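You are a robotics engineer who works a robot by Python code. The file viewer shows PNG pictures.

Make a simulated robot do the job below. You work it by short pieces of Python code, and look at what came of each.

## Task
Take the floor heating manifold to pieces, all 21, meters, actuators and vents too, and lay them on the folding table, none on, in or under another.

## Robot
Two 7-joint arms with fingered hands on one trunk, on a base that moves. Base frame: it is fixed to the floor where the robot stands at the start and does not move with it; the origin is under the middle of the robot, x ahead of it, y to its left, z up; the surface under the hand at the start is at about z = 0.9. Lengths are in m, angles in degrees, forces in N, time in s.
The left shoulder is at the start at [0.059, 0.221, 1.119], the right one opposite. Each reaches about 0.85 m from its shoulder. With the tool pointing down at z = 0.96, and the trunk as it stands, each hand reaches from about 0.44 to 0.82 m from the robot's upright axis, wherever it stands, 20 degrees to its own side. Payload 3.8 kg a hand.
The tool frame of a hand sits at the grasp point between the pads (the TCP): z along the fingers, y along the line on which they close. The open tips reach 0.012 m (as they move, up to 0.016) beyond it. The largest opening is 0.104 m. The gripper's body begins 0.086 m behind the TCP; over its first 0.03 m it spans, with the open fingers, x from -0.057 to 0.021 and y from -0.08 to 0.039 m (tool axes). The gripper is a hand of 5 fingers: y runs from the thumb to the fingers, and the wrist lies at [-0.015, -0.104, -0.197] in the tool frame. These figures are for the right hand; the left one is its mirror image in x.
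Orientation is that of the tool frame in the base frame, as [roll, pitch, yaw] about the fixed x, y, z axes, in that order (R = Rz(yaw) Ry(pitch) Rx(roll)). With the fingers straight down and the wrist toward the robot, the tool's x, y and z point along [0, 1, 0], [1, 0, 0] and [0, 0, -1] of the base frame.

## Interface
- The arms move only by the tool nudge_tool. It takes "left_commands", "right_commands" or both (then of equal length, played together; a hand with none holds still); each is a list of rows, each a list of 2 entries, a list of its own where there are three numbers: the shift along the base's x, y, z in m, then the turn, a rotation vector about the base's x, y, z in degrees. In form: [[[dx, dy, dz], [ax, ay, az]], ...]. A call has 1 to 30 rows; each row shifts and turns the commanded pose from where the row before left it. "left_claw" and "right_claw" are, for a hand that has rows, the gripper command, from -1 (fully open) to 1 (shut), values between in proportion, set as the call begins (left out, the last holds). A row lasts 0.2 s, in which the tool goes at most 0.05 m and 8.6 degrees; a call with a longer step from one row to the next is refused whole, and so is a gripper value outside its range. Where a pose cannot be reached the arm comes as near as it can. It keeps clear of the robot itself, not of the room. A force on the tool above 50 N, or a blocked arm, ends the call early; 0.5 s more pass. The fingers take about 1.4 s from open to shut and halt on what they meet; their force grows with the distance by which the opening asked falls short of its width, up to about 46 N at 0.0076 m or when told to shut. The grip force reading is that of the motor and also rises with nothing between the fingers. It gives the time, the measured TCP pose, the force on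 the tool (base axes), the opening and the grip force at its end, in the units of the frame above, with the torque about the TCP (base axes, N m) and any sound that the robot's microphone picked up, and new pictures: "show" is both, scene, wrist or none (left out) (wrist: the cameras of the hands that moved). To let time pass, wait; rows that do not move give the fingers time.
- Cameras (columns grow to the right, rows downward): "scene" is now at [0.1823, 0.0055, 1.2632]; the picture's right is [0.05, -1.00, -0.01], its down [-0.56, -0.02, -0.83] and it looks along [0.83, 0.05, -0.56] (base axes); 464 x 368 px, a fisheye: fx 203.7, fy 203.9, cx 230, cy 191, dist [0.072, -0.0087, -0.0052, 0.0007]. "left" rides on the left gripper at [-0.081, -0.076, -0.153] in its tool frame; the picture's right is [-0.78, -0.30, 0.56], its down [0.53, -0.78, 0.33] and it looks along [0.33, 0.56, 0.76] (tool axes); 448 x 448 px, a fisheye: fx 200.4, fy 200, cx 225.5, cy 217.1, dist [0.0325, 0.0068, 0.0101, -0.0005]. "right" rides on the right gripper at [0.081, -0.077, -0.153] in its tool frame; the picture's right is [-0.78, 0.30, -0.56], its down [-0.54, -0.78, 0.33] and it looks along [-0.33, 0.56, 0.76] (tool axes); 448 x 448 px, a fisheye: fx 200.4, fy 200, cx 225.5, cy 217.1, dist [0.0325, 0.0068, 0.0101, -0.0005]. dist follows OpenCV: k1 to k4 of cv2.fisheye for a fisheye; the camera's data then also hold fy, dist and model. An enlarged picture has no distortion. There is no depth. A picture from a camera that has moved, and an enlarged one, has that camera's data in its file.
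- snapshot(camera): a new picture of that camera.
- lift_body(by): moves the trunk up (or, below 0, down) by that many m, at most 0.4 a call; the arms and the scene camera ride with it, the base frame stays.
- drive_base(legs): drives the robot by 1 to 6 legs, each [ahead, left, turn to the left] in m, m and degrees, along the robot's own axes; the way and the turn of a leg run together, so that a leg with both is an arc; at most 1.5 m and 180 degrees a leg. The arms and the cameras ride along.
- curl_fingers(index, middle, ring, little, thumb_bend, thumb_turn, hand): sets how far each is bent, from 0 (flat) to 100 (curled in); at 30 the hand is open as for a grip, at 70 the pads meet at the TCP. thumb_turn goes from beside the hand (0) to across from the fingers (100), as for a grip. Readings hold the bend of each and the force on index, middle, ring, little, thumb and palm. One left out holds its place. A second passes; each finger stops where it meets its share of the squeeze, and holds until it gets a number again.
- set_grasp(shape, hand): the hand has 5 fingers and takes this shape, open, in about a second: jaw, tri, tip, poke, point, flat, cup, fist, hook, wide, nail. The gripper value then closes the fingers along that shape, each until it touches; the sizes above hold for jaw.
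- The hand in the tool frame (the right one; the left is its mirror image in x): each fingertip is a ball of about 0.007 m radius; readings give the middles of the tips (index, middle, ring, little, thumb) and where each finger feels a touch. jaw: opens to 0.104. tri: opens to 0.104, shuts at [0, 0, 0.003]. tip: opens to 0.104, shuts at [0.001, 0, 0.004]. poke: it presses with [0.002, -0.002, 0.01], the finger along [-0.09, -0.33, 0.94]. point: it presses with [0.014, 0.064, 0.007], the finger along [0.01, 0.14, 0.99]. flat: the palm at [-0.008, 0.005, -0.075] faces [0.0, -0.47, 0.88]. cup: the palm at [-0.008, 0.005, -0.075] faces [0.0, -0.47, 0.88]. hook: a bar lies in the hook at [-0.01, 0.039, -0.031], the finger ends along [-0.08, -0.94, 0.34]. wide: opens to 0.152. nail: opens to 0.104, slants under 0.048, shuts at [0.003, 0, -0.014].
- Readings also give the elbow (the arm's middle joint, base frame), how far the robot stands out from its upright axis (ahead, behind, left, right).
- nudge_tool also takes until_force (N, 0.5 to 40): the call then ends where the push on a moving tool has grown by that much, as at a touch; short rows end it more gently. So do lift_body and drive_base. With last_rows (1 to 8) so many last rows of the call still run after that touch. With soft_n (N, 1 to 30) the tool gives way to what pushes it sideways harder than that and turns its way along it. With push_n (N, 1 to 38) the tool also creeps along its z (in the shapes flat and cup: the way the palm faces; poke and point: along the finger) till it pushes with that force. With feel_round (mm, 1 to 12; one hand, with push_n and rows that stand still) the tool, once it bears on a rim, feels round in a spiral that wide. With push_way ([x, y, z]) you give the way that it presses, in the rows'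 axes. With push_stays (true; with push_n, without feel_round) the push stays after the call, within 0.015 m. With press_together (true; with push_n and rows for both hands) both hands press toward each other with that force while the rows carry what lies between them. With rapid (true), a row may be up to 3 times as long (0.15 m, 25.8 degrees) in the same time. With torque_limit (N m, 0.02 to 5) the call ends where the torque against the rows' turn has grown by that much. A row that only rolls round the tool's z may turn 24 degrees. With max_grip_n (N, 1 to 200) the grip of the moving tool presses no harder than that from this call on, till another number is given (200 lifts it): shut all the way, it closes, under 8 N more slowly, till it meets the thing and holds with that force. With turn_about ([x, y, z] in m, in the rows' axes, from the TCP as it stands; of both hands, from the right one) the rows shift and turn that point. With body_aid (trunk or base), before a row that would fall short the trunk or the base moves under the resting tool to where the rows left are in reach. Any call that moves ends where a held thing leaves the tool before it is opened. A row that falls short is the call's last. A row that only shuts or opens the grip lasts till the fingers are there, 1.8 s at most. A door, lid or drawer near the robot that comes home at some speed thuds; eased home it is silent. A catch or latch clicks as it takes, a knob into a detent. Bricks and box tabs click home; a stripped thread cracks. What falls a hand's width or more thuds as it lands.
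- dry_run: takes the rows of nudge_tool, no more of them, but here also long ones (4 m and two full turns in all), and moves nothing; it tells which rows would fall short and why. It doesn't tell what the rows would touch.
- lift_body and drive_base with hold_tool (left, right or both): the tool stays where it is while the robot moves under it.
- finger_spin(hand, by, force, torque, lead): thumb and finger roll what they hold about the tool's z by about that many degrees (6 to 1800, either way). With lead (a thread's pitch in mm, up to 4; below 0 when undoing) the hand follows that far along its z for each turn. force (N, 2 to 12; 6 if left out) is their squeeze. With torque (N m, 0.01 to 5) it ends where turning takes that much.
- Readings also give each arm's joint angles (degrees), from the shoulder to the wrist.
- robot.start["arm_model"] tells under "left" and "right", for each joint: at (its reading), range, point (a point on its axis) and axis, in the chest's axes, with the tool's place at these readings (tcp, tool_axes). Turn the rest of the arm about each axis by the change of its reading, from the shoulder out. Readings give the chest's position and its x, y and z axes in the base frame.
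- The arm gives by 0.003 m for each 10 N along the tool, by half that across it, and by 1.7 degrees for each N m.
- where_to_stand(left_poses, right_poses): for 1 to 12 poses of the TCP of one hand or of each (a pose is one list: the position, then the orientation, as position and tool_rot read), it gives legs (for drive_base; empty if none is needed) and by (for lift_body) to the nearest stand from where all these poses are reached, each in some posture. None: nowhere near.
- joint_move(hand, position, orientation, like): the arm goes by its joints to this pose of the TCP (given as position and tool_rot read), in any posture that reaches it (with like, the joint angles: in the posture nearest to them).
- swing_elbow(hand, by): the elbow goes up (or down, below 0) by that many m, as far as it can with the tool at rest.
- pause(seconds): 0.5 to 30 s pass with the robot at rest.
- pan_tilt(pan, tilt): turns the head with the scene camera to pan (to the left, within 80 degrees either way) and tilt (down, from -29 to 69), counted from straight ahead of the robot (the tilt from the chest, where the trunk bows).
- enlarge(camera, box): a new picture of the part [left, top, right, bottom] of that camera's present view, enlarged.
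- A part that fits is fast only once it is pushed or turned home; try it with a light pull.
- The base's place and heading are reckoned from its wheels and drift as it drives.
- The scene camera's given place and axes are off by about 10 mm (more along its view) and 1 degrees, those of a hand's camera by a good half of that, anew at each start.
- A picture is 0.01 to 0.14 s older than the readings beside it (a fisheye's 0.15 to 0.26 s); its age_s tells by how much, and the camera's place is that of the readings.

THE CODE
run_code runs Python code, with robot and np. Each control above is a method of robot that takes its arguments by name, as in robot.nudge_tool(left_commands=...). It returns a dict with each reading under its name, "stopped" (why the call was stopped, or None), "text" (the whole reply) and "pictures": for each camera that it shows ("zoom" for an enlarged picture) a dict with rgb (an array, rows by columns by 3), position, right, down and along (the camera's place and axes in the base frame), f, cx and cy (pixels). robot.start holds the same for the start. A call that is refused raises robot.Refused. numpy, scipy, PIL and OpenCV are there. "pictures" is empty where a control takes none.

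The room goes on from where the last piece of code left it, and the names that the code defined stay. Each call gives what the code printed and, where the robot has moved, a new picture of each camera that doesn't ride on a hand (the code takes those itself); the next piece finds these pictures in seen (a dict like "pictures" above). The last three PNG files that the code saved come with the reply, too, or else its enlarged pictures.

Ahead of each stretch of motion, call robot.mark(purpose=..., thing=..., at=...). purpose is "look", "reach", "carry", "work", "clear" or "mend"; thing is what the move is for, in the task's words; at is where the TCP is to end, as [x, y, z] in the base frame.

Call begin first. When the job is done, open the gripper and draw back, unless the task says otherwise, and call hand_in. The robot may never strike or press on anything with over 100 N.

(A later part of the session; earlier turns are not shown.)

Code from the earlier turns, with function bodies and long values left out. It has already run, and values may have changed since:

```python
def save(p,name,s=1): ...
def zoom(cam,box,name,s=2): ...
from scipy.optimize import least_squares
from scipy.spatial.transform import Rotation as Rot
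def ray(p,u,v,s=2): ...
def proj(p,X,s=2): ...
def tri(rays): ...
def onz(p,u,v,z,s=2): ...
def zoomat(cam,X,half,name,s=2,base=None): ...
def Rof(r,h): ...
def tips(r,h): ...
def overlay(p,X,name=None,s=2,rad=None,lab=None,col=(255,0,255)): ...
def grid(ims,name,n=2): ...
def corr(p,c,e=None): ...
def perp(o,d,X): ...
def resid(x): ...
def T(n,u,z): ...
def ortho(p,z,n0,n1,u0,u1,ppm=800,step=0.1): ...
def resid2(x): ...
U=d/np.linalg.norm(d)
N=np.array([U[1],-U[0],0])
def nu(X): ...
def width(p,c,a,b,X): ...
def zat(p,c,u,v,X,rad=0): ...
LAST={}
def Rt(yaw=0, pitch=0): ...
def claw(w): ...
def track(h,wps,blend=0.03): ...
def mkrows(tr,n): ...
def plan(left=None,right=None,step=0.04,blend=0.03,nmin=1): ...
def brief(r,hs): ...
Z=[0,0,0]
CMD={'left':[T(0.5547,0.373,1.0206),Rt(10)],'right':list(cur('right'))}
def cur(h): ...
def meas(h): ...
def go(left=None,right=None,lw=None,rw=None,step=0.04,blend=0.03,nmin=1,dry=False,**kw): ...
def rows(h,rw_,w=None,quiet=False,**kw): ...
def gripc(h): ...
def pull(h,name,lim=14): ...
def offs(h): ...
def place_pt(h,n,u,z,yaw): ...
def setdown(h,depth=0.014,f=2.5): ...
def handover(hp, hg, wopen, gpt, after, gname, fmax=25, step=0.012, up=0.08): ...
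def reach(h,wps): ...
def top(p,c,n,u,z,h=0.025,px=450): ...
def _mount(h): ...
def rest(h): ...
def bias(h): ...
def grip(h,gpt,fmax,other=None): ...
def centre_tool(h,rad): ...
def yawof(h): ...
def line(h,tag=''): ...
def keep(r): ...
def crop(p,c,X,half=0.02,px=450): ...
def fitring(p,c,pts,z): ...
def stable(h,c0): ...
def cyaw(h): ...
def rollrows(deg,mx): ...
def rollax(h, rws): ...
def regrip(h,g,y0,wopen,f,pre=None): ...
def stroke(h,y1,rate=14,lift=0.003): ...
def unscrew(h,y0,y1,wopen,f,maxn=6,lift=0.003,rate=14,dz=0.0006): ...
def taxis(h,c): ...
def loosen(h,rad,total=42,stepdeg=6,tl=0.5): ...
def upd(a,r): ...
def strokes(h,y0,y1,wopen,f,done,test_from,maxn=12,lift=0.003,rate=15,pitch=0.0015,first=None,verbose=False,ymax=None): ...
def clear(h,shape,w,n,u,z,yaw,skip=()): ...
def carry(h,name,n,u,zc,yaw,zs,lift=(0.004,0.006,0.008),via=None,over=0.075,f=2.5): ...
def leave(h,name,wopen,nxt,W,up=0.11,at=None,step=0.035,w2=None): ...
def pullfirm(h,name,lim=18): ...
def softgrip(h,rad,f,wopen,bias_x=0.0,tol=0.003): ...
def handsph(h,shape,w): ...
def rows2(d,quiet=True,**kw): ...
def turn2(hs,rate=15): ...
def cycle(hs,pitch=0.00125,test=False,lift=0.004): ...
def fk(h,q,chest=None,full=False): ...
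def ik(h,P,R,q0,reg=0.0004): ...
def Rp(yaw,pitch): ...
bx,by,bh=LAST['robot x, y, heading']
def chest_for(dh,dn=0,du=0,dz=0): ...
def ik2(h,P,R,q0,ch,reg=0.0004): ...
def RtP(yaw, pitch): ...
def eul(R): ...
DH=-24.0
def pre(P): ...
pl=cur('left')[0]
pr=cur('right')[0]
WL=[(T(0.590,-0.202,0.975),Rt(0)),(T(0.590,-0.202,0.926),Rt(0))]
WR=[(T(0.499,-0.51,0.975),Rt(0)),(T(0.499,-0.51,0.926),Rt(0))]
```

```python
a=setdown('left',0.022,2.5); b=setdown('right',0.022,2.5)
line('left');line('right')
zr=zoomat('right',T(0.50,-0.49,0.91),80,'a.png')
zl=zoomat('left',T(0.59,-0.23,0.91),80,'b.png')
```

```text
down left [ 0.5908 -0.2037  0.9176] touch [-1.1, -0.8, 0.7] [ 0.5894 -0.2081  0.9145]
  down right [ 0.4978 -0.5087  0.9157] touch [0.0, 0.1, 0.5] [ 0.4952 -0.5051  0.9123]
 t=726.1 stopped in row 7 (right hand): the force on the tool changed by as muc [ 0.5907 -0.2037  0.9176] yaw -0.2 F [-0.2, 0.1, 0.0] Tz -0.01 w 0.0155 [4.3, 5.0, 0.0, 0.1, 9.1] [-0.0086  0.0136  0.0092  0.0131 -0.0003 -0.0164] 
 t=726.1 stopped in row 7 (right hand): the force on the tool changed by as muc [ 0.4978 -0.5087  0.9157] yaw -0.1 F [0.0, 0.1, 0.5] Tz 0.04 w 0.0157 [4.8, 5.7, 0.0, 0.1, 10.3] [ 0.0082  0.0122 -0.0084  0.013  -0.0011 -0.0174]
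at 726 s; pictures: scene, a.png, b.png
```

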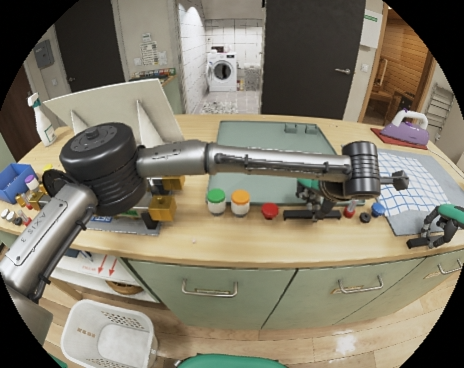

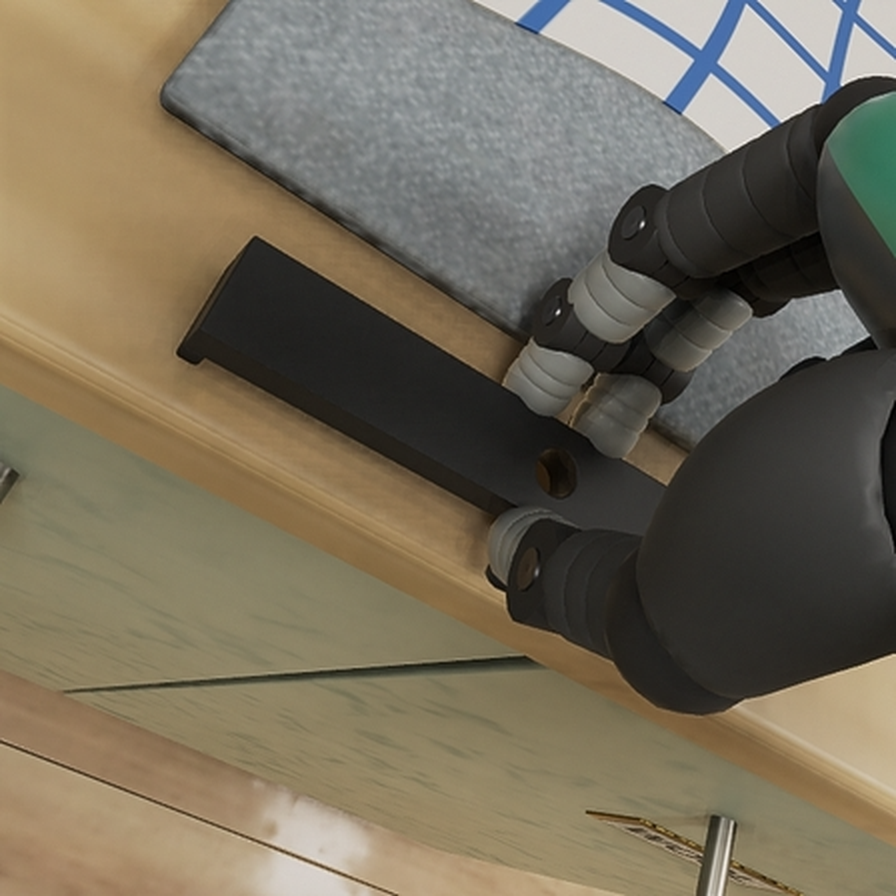

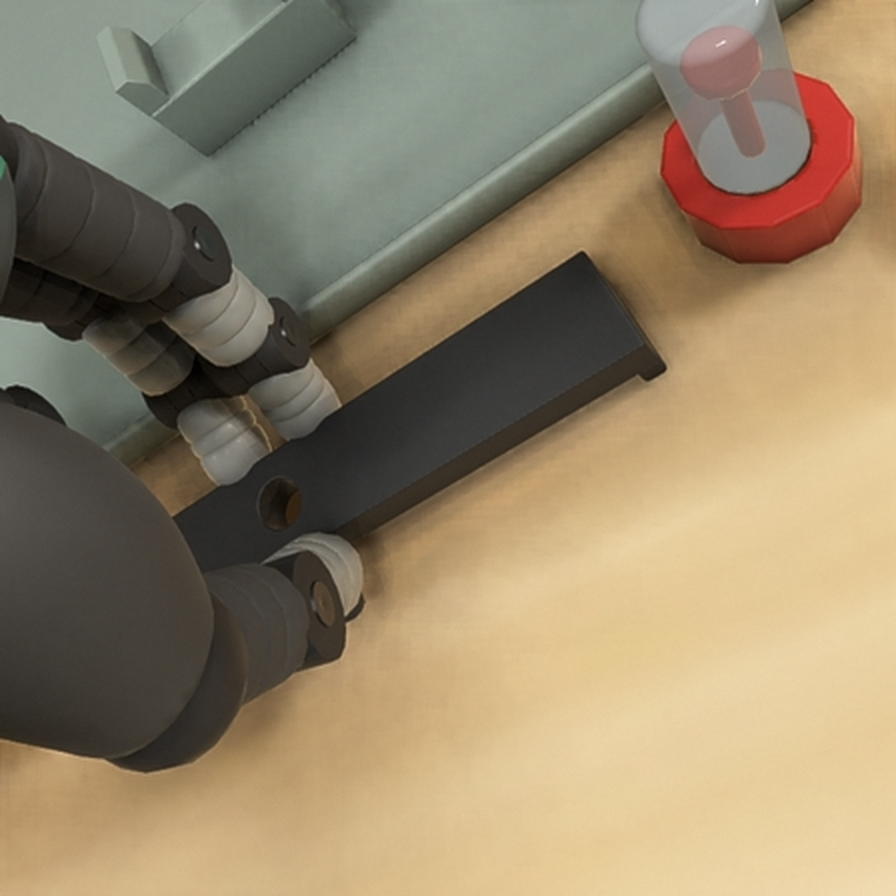

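```python
robot.mark(purpose='clear',thing='clamps',at=list(cur('left')[0]+[0,0,0.10]))
r=rows2({'left':[(Z,Z)]*3,'right':[(Z,Z)]*3},w=0.029)
r=rows2({'left':[([0,0,0.012],Z),([0,0,0.025],Z)],'right':[([0,0,0.012],Z),([0,0,0.025],Z)]})
robot.mark(purpose='reach',thing='return bar',at=list(T(0.556,0.33,0.952)))
pl=cur('left')[0]; pr=cur('right')[0]
WL=[(pl+[0,0,0.08],None),(T(0.556,0.33,1.04),Rt(0))]
WR=[(pr+[0,0,0.06],None),(T(0.49,-0.58,1.07),Rt(-10))]
if go(left=WL,right=WR,dry=True): r=go(left=WL,right=WR,lw=0.055,rw=0.104,step=0.04,blend=0.04)
p=robot.snapshot(camera='left')['pictures']['left']; save(p,'a.png',2)
zl=zoomat('left',T(0.58,0.27,0.96),130,None)
ortho(corr(zl,'l'),0.967,0.50,0.72,0.08,0.58,ppm=2400,step=0.02).save('b.png')
```

```text
['every row is in reach']
t=733.1 stop=None
  left nuz=[0.5578 0.328  1.0369] yaw=-0.2 F=[0.0, -0.5, -0.3] T=[0.02, -0.01, 0.02] w=0.0536 gf=0.0 ff=[0.0, 0.0, 0.1, 0.0, 0.0, 0.1]
  right nuz=[ 0.4881 -0.5784  1.0735] yaw=-9.9 F=[-0.2, -0.3, 0.2] T=[0.03, 0.02, -0.02] w=0.0990 gf=0.0 ff=[0.0, 0.1, 0.1, 0.1, 0.1, 0.1]
  left joints allow a turn about the tool's z of: [120.0, -60.0] | right joints allow a turn about the tool's z of: [70.0, -80.0]
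at 733 s; pictures: scene, a.png, b.png
```

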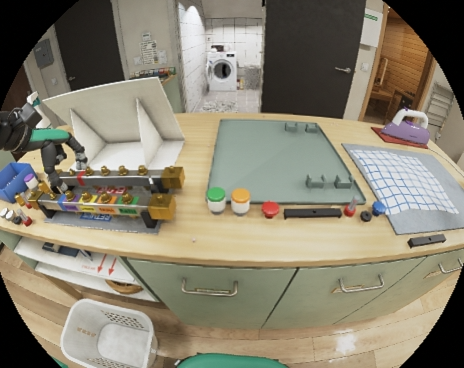

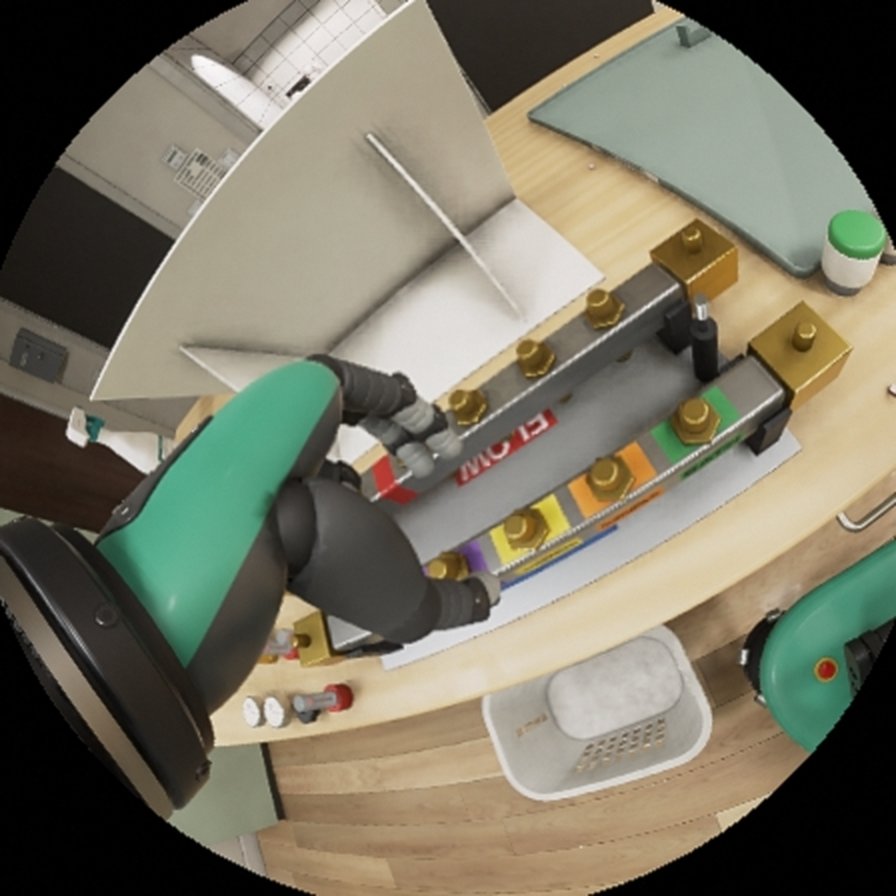

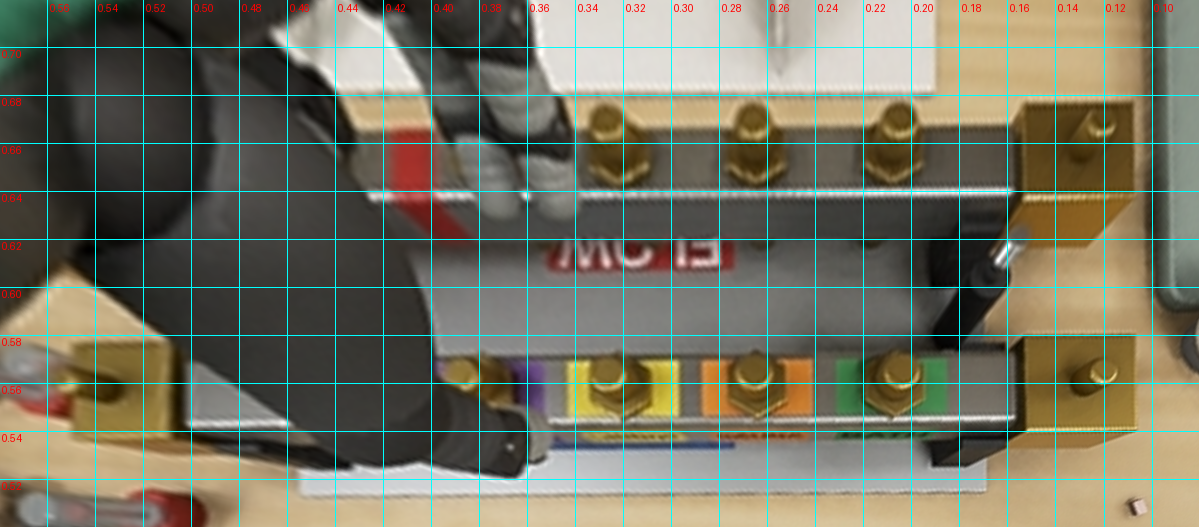

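```python
r=go(left=[(T(0.5575,0.330,0.9555),Rt(0))],step=0.02)
if not r['stopped']:
    r=rows('left',[(Z,Z)]*4,w=0,max_grip_n=30,quiet=True); line('left','grip'); print(tips(LAST,'left')[[0,1,4],2]); F0=np.array(LAST['left_ft_force']);T0=np.array(LAST['left_torque']); print(F0,T0)
    zoomat('left',T(0.557,0.30,0.955),100,'a.png')
```

```text
t=734.5 stop=None
  left nuz=[0.5581 0.3267 0.9539] yaw=-0.2 F=[0.0, -0.2, 0.8] T=[-0.01, 0.0, -0.02] w=0.0536 gf=0.0 ff=[0.1, 0.0, 0.0, 0.0, 0.0, 0.1]
  left joints allow a turn about the tool's z of: [200.0, -140.0]
grip t=736.7 None [0.5583 0.3266 0.954 ] yaw -0.2 F [-0.1, 0.3, -0.5] Tz -0.07 w 0.0232 [14.1, 14.6, 0.1, 0.0, 28.8] [-0.0088  0.0199  0.0091  0.0206  0.0001 -0.0211] 
[0.9499 0.9496 0.9503]
[-0.1  0.3 -0.5] [ 0.01  0.   -0.07]
at 737 s; pictures: scene, a.png
```

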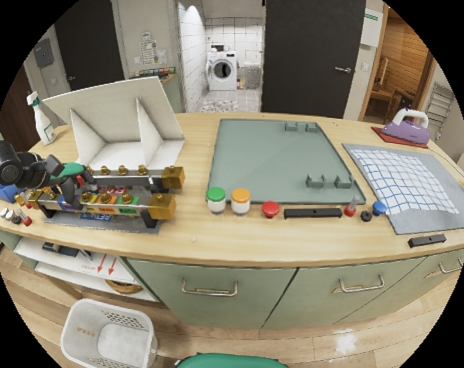

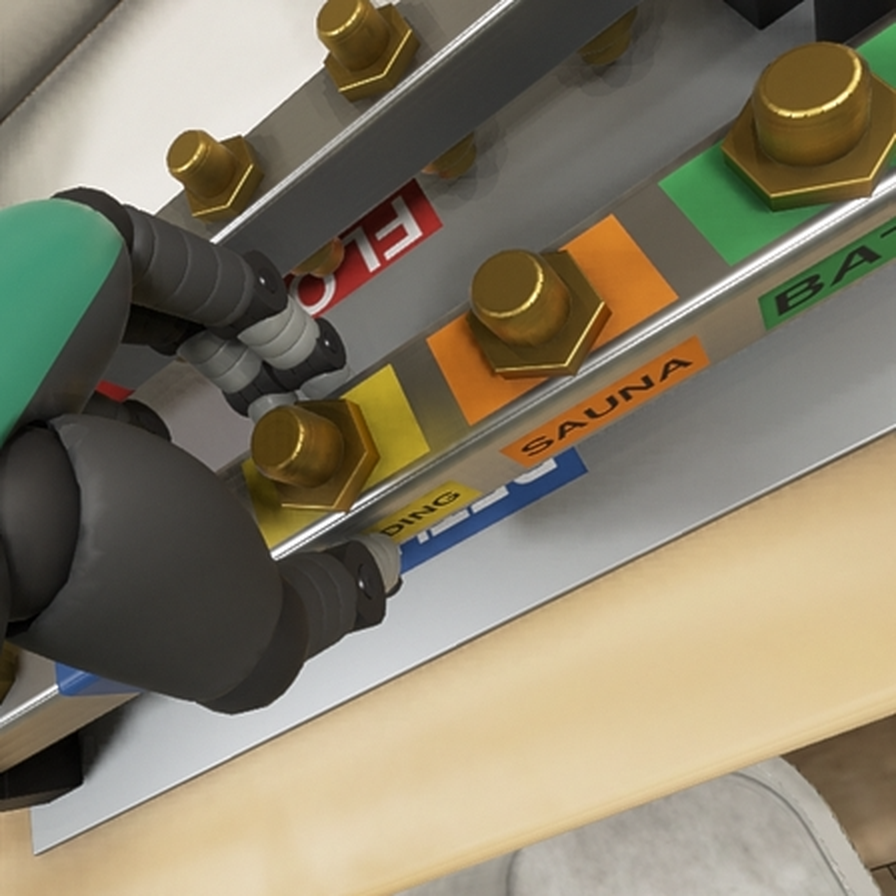

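```python
robot.mark(purpose='carry',thing='return bar',at=list(T(0.545,-0.175,0.934)))
r=rows('left',[([0,0,0.004],Z)]*5,until_force=18,quiet=True); line('left','lift'); print(LAST['left_torque'])
zoomat('left',T(0.557,0.25,0.965),130,'a.png'); zoomat('scene',T(0.557,0.33,0.965),90,'b.png')
```

```text
!! cmd-meas left [0.0001 0.0025 0.0053]
lift t=738.2 None [0.5574 0.3275 0.9702] yaw -0.3 F [-0.6, -4.2, -11.2] Tz -0.07 w 0.0218 [13.3, 14.4, 0.0, 0.0, 27.3] [-0.0088  0.0199  0.0091  0.0206 -0.0013 -0.0208] 
[0.04, -0.02, -0.07]
at 738 s; pictures: scene, a.png, b.png
```

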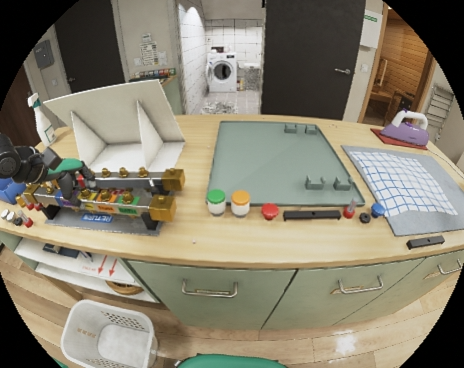

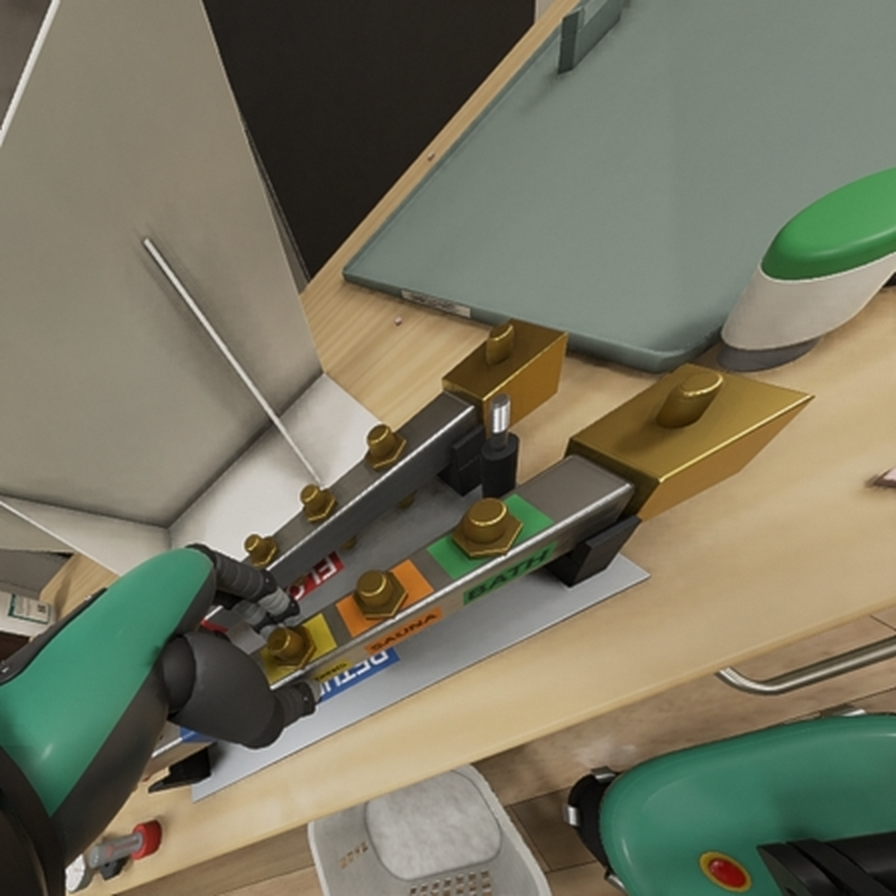

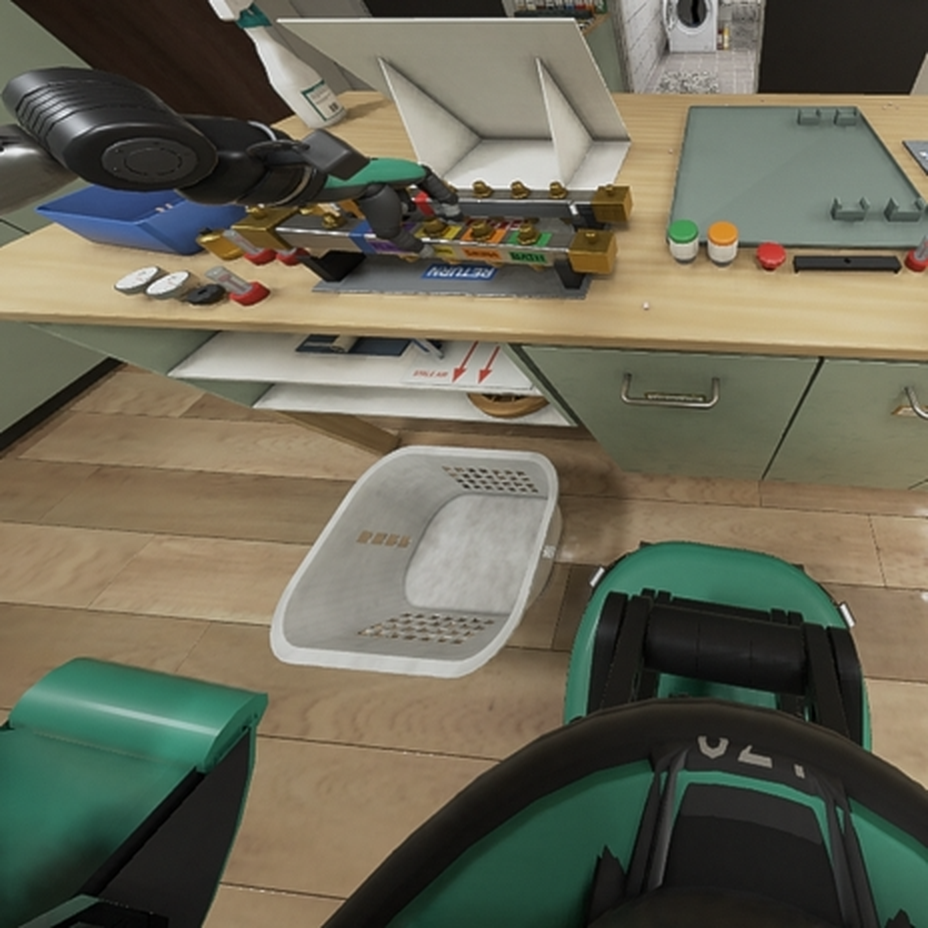

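```python
print(nu(cur('left')[0]))
r=rows('left',[(list(-0.002*np.array(U)+[0,0,0.003]),Z)]+[([0,0,0.005],Z)]*4,until_force=10,quiet=True); line('left','lift'); print(LAST['left_torque'])
zoomat('left',T(0.557,0.25,0.985),130,'a.png'); zoomat('scene',T(0.557,0.33,0.965),70,'b.png')
```

```text
[0.5575 0.33   0.9755]
  !! cmd-meas left [-0.0004  0.0031  0.0052]
lift t=739.7 None [0.5579 0.3249 0.9933] yaw -0.3 F [-1.5, -6.0, -12.2] Tz 0.0 w 0.0218 [13.2, 14.0, 0.0, 0.0, 25.9] [-0.0081  0.0192  0.0072  0.0196 -0.0021 -0.0212] 
[0.01, -0.05, 0.0]
at 740 s; pictures: scene, a.png, b.png
```

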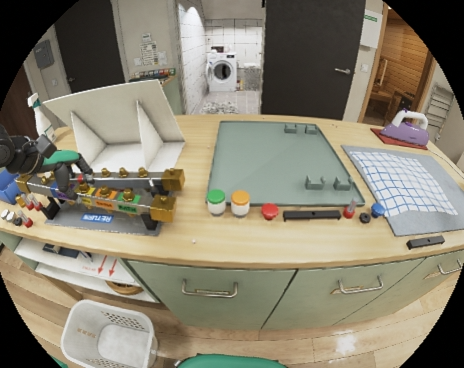

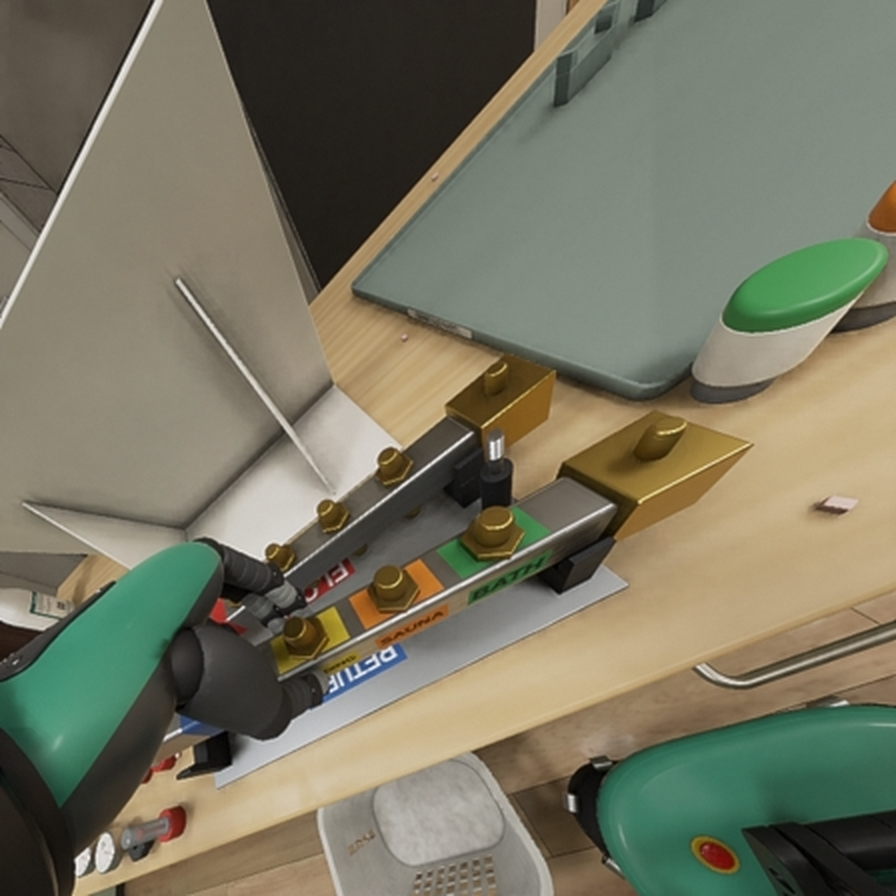

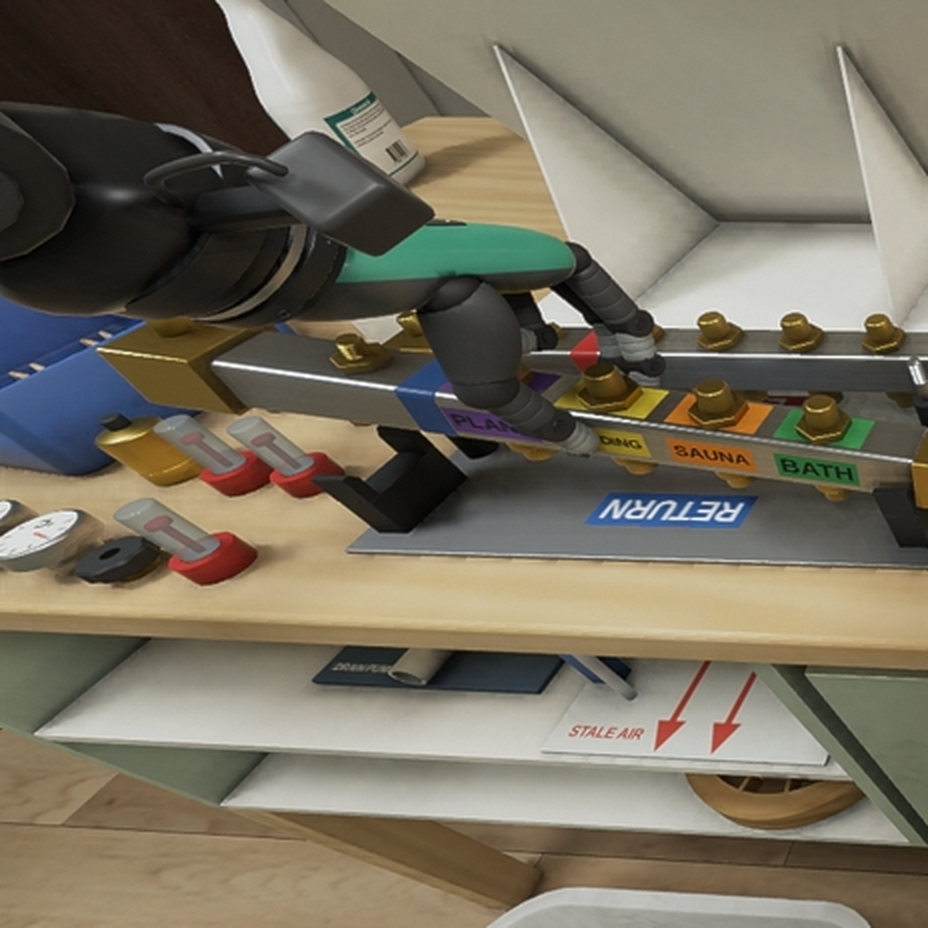

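```python
zs=corr(zoomat('scene',T(0.557,0.33,0.965),110,None),'s')
def side(p,n0,u0,u1,z0,z1,ppm=2200,step=0.02,name='a.png'):
    import cv2
    from PIL import Image,ImageDraw
    us=np.arange(u1,u0,-1/ppm); zs_=np.arange(z1,z0,-1/ppm)
    UU,ZZ=np.meshgrid(us,zs_); X=n0*np.array(N)[None]+UU.reshape(-1,1)*np.array(U)[None]+ZZ.reshape(-1,1)*np.array([0,0,1.])[None]
    uv=proj(p,X,1).reshape(*UU.shape,2).astype(np.float32)
    im=Image.fromarray(cv2.remap(np.ascontiguousarray(p['rgb']),uv[...,0],uv[...,1],cv2.INTER_CUBIC)); d=ImageDraw.Draw(im)
    for u in np.arange(np.ceil(u0/step)*step,u1,step): x=(u1-u)*ppm; d.line([x,0,x,im.size[1]],fill=(0,255,255)); d.text((x+2,2),'%.2f'%u,fill=(255,0,0))
    for z in np.arange(np.ceil(z0/step)*step,z1,step): y=(z1-z)*ppm; d.line([0,y,im.size[0],y],fill=(0,255,255)); d.text((2,y+2),'%.2f'%z,fill=(255,0,0))
    im.save(name)
side(zs,0.543,0.08,0.60,0.88,1.08)
zl=corr(zoomat('left',T(0.557,0.17,0.96),70,'c.png'),'l')
side(zl,0.543,0.08,0.36,0.89,1.03,ppm=4000,step=0.01,name='b.png')
```

```text
at 740 s; pictures: a.png, c.png, b.png
```

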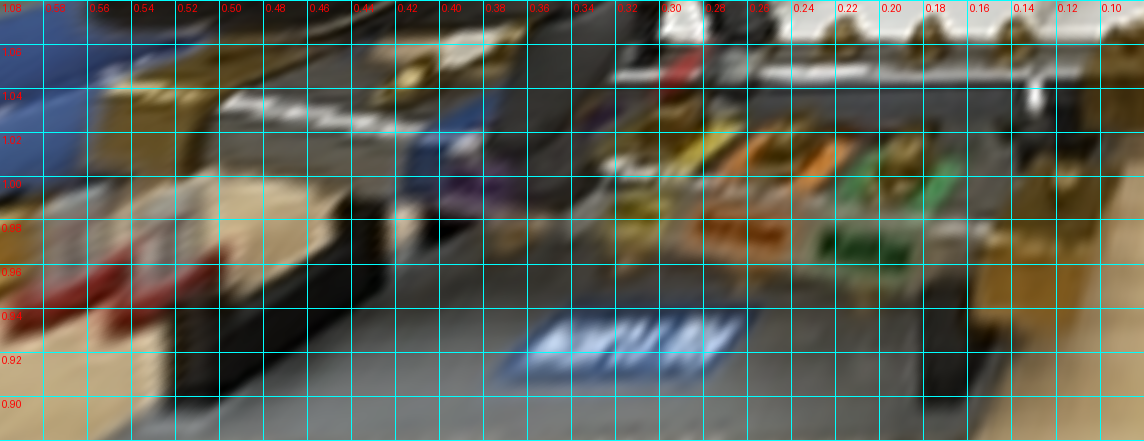

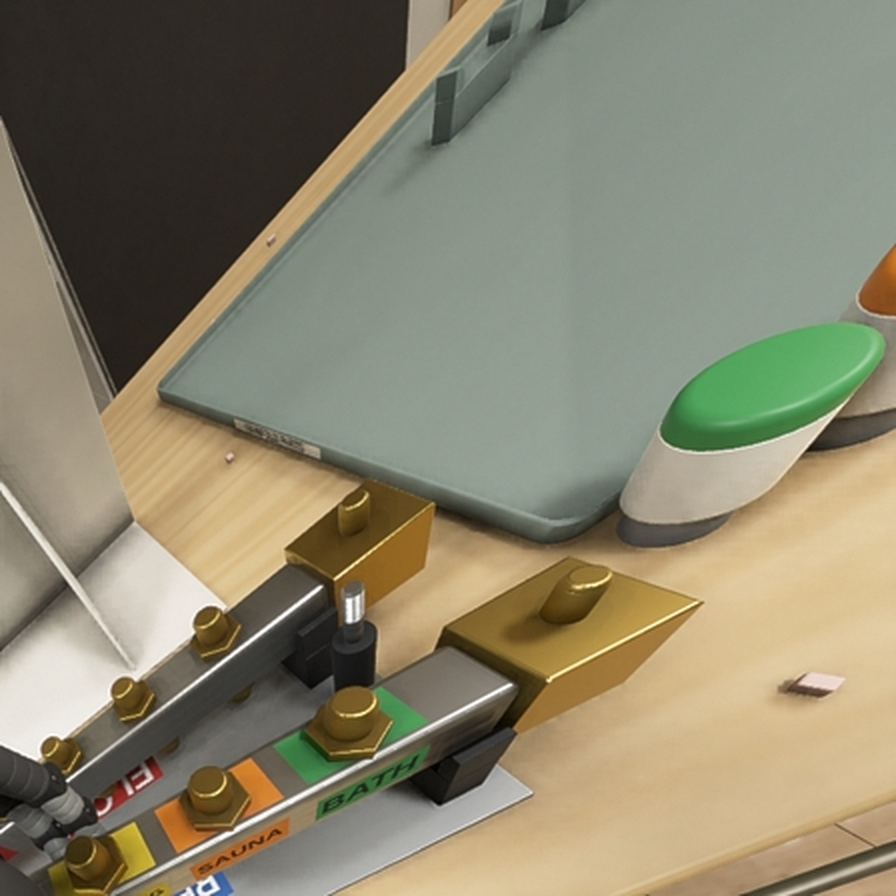

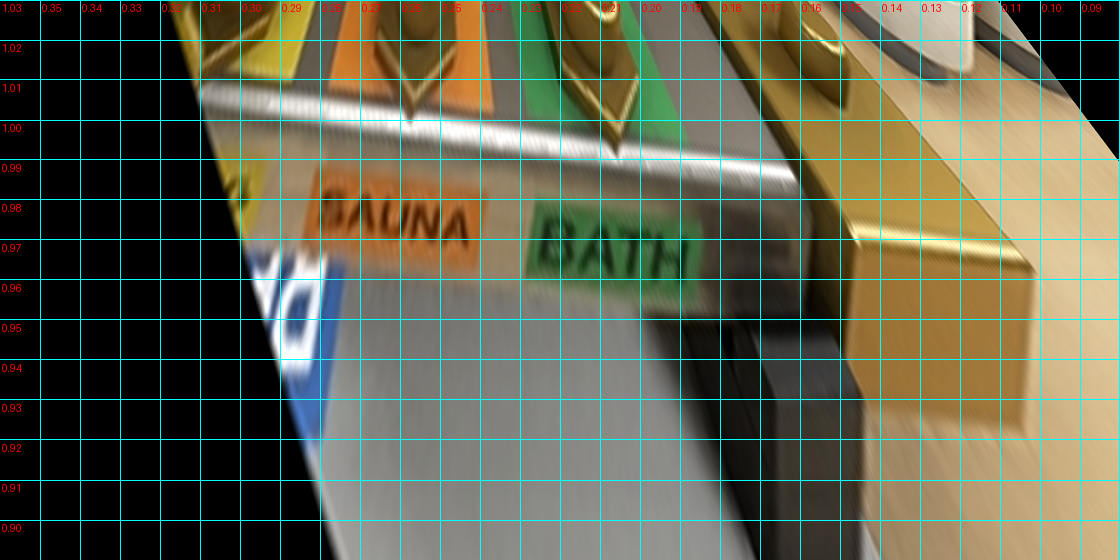

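```python
robot.mark(purpose='mend',thing='return bar',at=list(cur('left')[0]+[0,0,0.025]))
Nn,Uu=np.array(N),np.array(U)
rw=[(list(-0.003*Uu),list(-1.0*Nn))]+[([0,0,0.005],list(-1.5*Nn))]*5
r=rows('left',rw,until_force=12,quiet=True); line('left','lift'); print(LAST['left_torque'])
zs=corr(zoomat('scene',T(0.557,0.33,0.985),110,None),'s'); side(zs,0.543,0.08,0.60,0.88,1.08)
zl=corr(zoomat('left',T(0.557,0.2,1.0),110,'c.png'),'l'); side(zl,0.543,0.08,0.36,0.93,1.07,ppm=4000,step=0.01,name='b.png')
```

```text
lift t=741.3 None [0.5596 0.3261 1.0215] yaw -0.3 F [0.5, -0.5, -10.1] Tz -0.02 w 0.0215 [12.4, 16.2, 0.0, 0.0, 28.2] [-0.008   0.0193  0.0069  0.0199  0.0012 -0.0211] 
[-0.01, -0.04, -0.02]
at 741 s; pictures: scene, a.png, c.png, b.png
```

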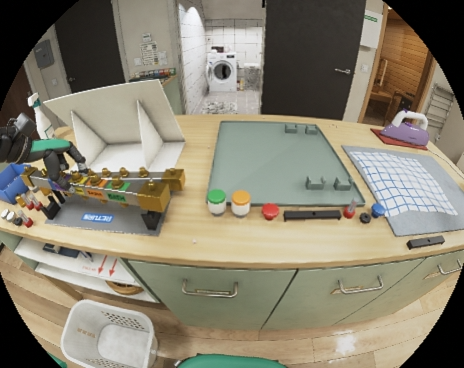

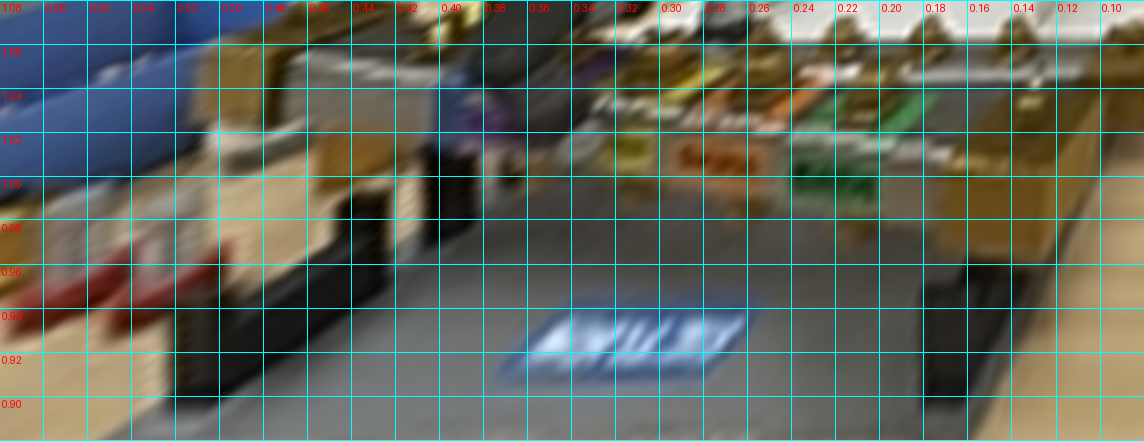

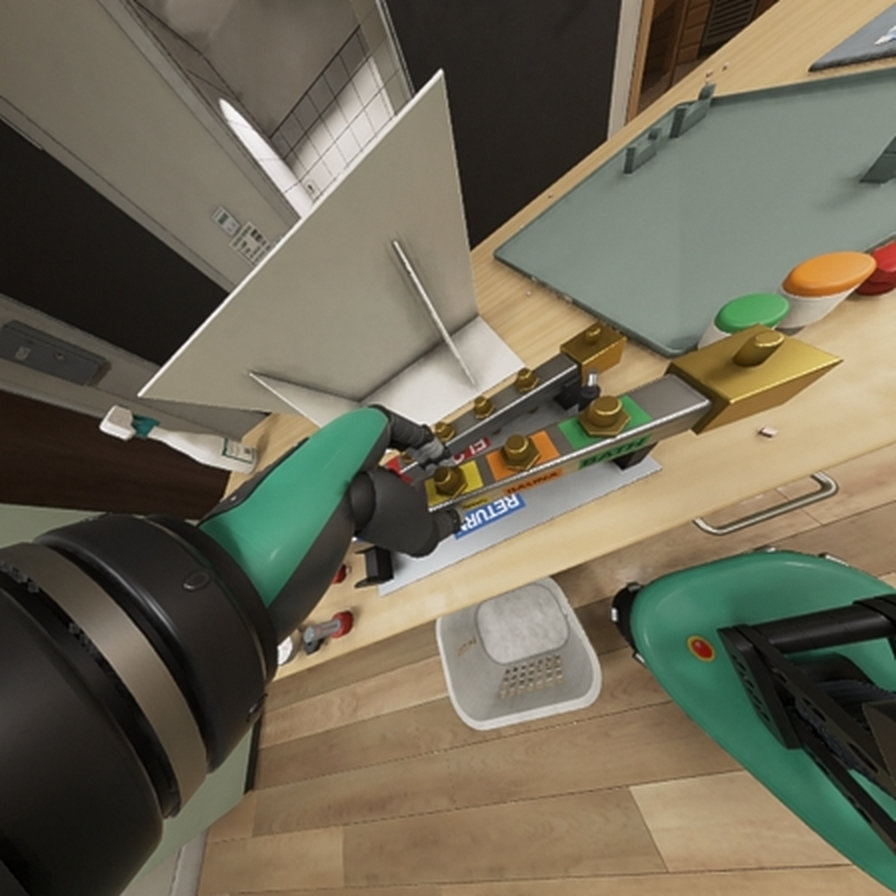

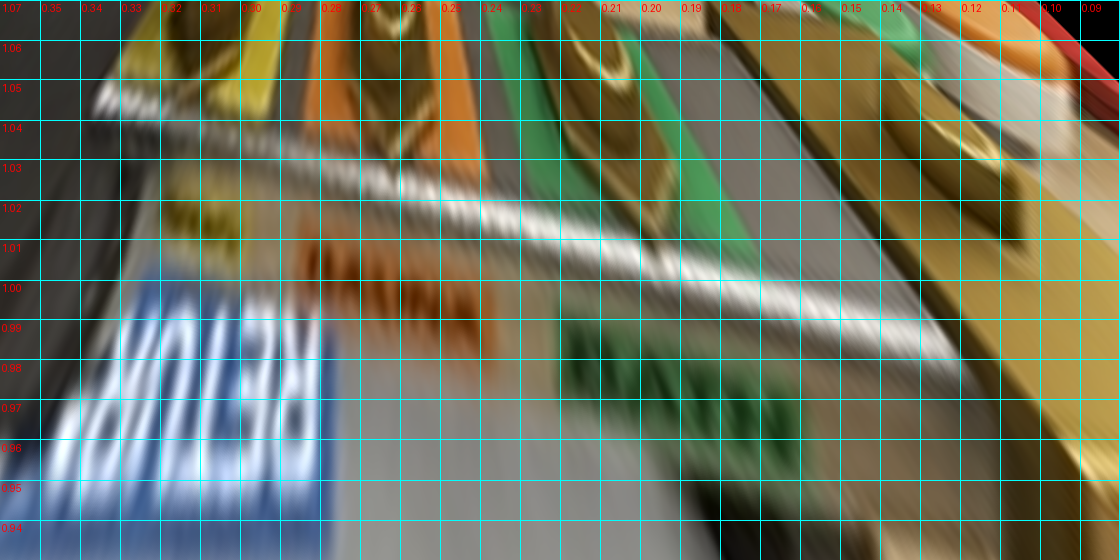

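```python
print(np.round(Rot.from_matrix(meas('left')[1]@Rt(0).T).as_rotvec(degrees=True)@np.stack([Nn,Uu,[0,0,1]],1),1))
ZS=zoomat('scene',T(0.557,0.30,1.02),75,'a.png')
ZL=zoomat('left',T(0.55,0.22,1.02),90,'b.png')
pr_=robot.snapshot(camera='right')['pictures']['right']; print(proj(pr_,T(0.557,0.3,1.02),1)); save(pr_,'c.png',2)
```

```text
[-8.2 -0.3 -0.4]
[[-200.5903   11.7005]]
at 741 s; pictures: a.png, b.png, c.png
```

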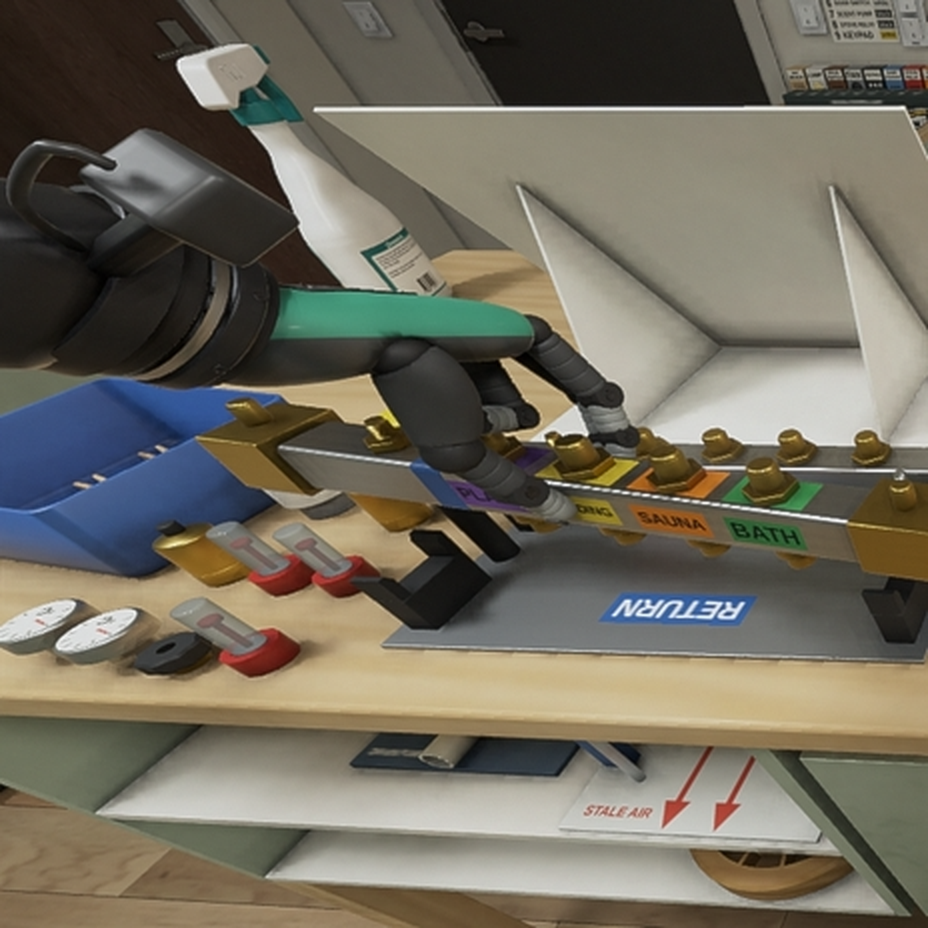

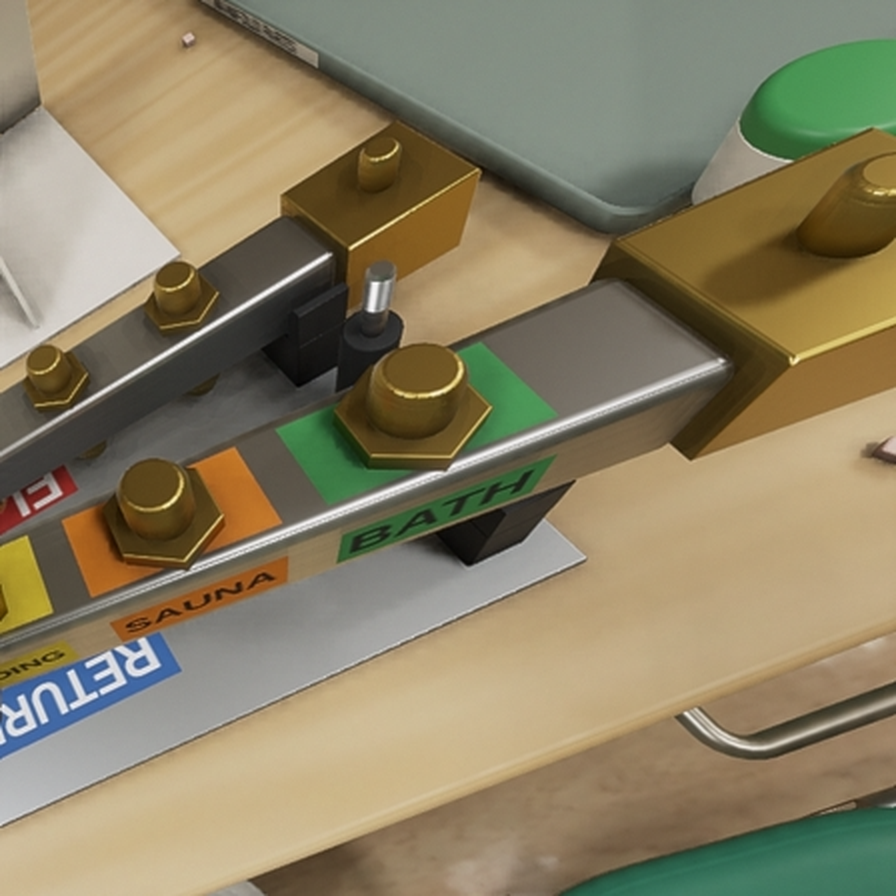

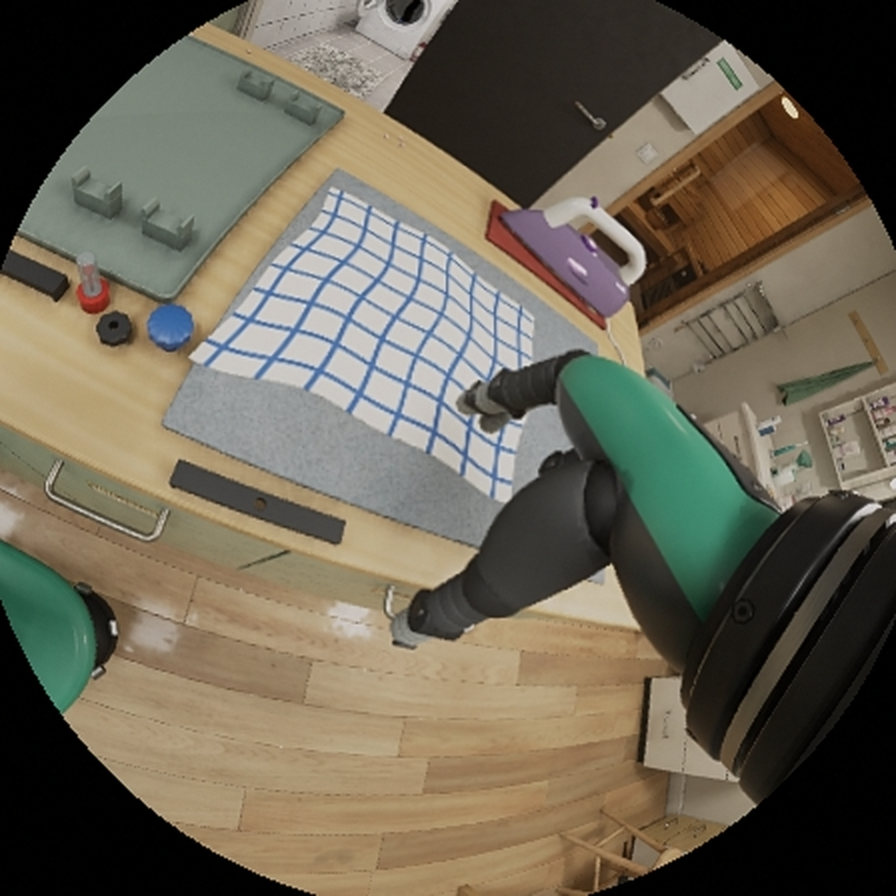

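```python
S_=corr(ZS,'s'); L_=corr(ZL,'l')
def fitbar(obs,c0):
    def pts(x):
        R=Rot.from_euler('ZX',[x[3],x[4]],degrees=True).as_matrix()
        B=np.stack([Nn,Uu,[0,0,1]],1)
        return lambda s,hh: B@(np.array(x[:3])+R@np.array([0,s,hh]))
    def f(x):
        P=pts(x); return np.concatenate([(proj(p,P(s,hh),1)[0]-np.array(uv)/2)/p['f']*1000 for p,s,hh,uv in obs])
    s=least_squares(f,[*c0,0,0]); print(np.round(s.x,4),np.round(s.fun,1)); return s.x
x=fitbar([(S_,-0.121,0.033,(762,465)),(S_,-0.065,0.033,(664,451)),(S_,-0.009,0.033,(567,440)),(S_,0.203,0.034,(240,403)),(L_,-0.121,0.033,(421,372)),(L_,-0.065,0.033,(154,483)),(L_,-0.199,0.034,(888,175))],(0.557,0.326,1.02))
```

```text
[ 0.5612  0.3258  1.0164 -5.2208  2.2385] [ 4.4 -5.4  6.5 -0.8 10.9 -0.4 -4.7 -4.6 -5.9  5.5 -0.8  6.4  3.  -3.4]
at 741 s; pictures: none, as the robot has not moved
```

```python
Bm=np.stack([Nn,Uu,[0,0,1]],1)
def barR(yaw,tilt,roll): return Bm@Rot.from_euler('ZXY',[yaw,tilt,roll],degrees=True).as_matrix()
def sethold(x,roll=0):
    global HOLD
    p,R=meas('left'); Rb=barR(x[3],x[4],roll); HOLD=(Rb.T@(p-Bm@np.array(x[:3])),Rb.T@R); print('hold offset',np.round(HOLD[0],4))
def barpose(n,u,z,yaw=0,roll=0,tilt=0):
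    Rb=barR(yaw,tilt,roll); return (T(n,u,z)+Rb@HOLD[0],Rb@HOLD[1])
sethold(x)
W=[barpose(0.55,0.25,1.035,-2,0),barpose(0.545,-0.10,1.02,0,-20),barpose(0.545,-0.175,0.975,0,-32)]
go(left=W,dry=True)
go(left=W+[barpose(0.545,-0.175,0.934,0,-32),barpose(0.515,-0.175,0.942,0,-32)],dry=True)
ch=(np.array(LAST['chest position']),np.array(LAST['chest axes']).T)
q=np.array(LAST['left_joint angles'])
for P,R in W+[barpose(0.545,-0.175,0.934,0,-32),barpose(0.515,-0.175,0.942,0,-32)]:
    q,e,ea=ik('left',P,R,q); pts=fk('left',q,full=True)[2]; print(np.round(q),round(e,4),'elbow',nu(pts[3]),'wrist',nu(pts[5]))
```

```text
hold offset [-0.0016  0.0004  0.0051]
['every row is in reach']
['every row is in reach']
[103.  97. -71. 132.  86. -73.  47.] 0.0 elbow [0.1854 0.4775 1.1315] wrist [0.4412 0.2956 1.2312]
[ 105.   24.  -85.  130.   40. -103.  109.] 0.0 elbow [0.4601 0.2592 1.1488] wrist [ 0.3743 -0.0583  1.1668]
[ 103.    6.  -99.  120.   22. -107.  118.] 0.0 elbow [0.4704 0.168  1.1337] wrist [ 0.3475 -0.1333  1.0831]
[ 100.    5. -104.  119.   18. -106.  122.] 0.0 elbow [0.4702 0.1634 1.1153] wrist [ 0.3475 -0.1333  1.0421]
[  99.    2. -103.  122.   19. -111.  123.] 0.0 elbow [0.4692 0.1518 1.1146] wrist [ 0.3175 -0.1333  1.0501]
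at 741 s; pictures: scene
```

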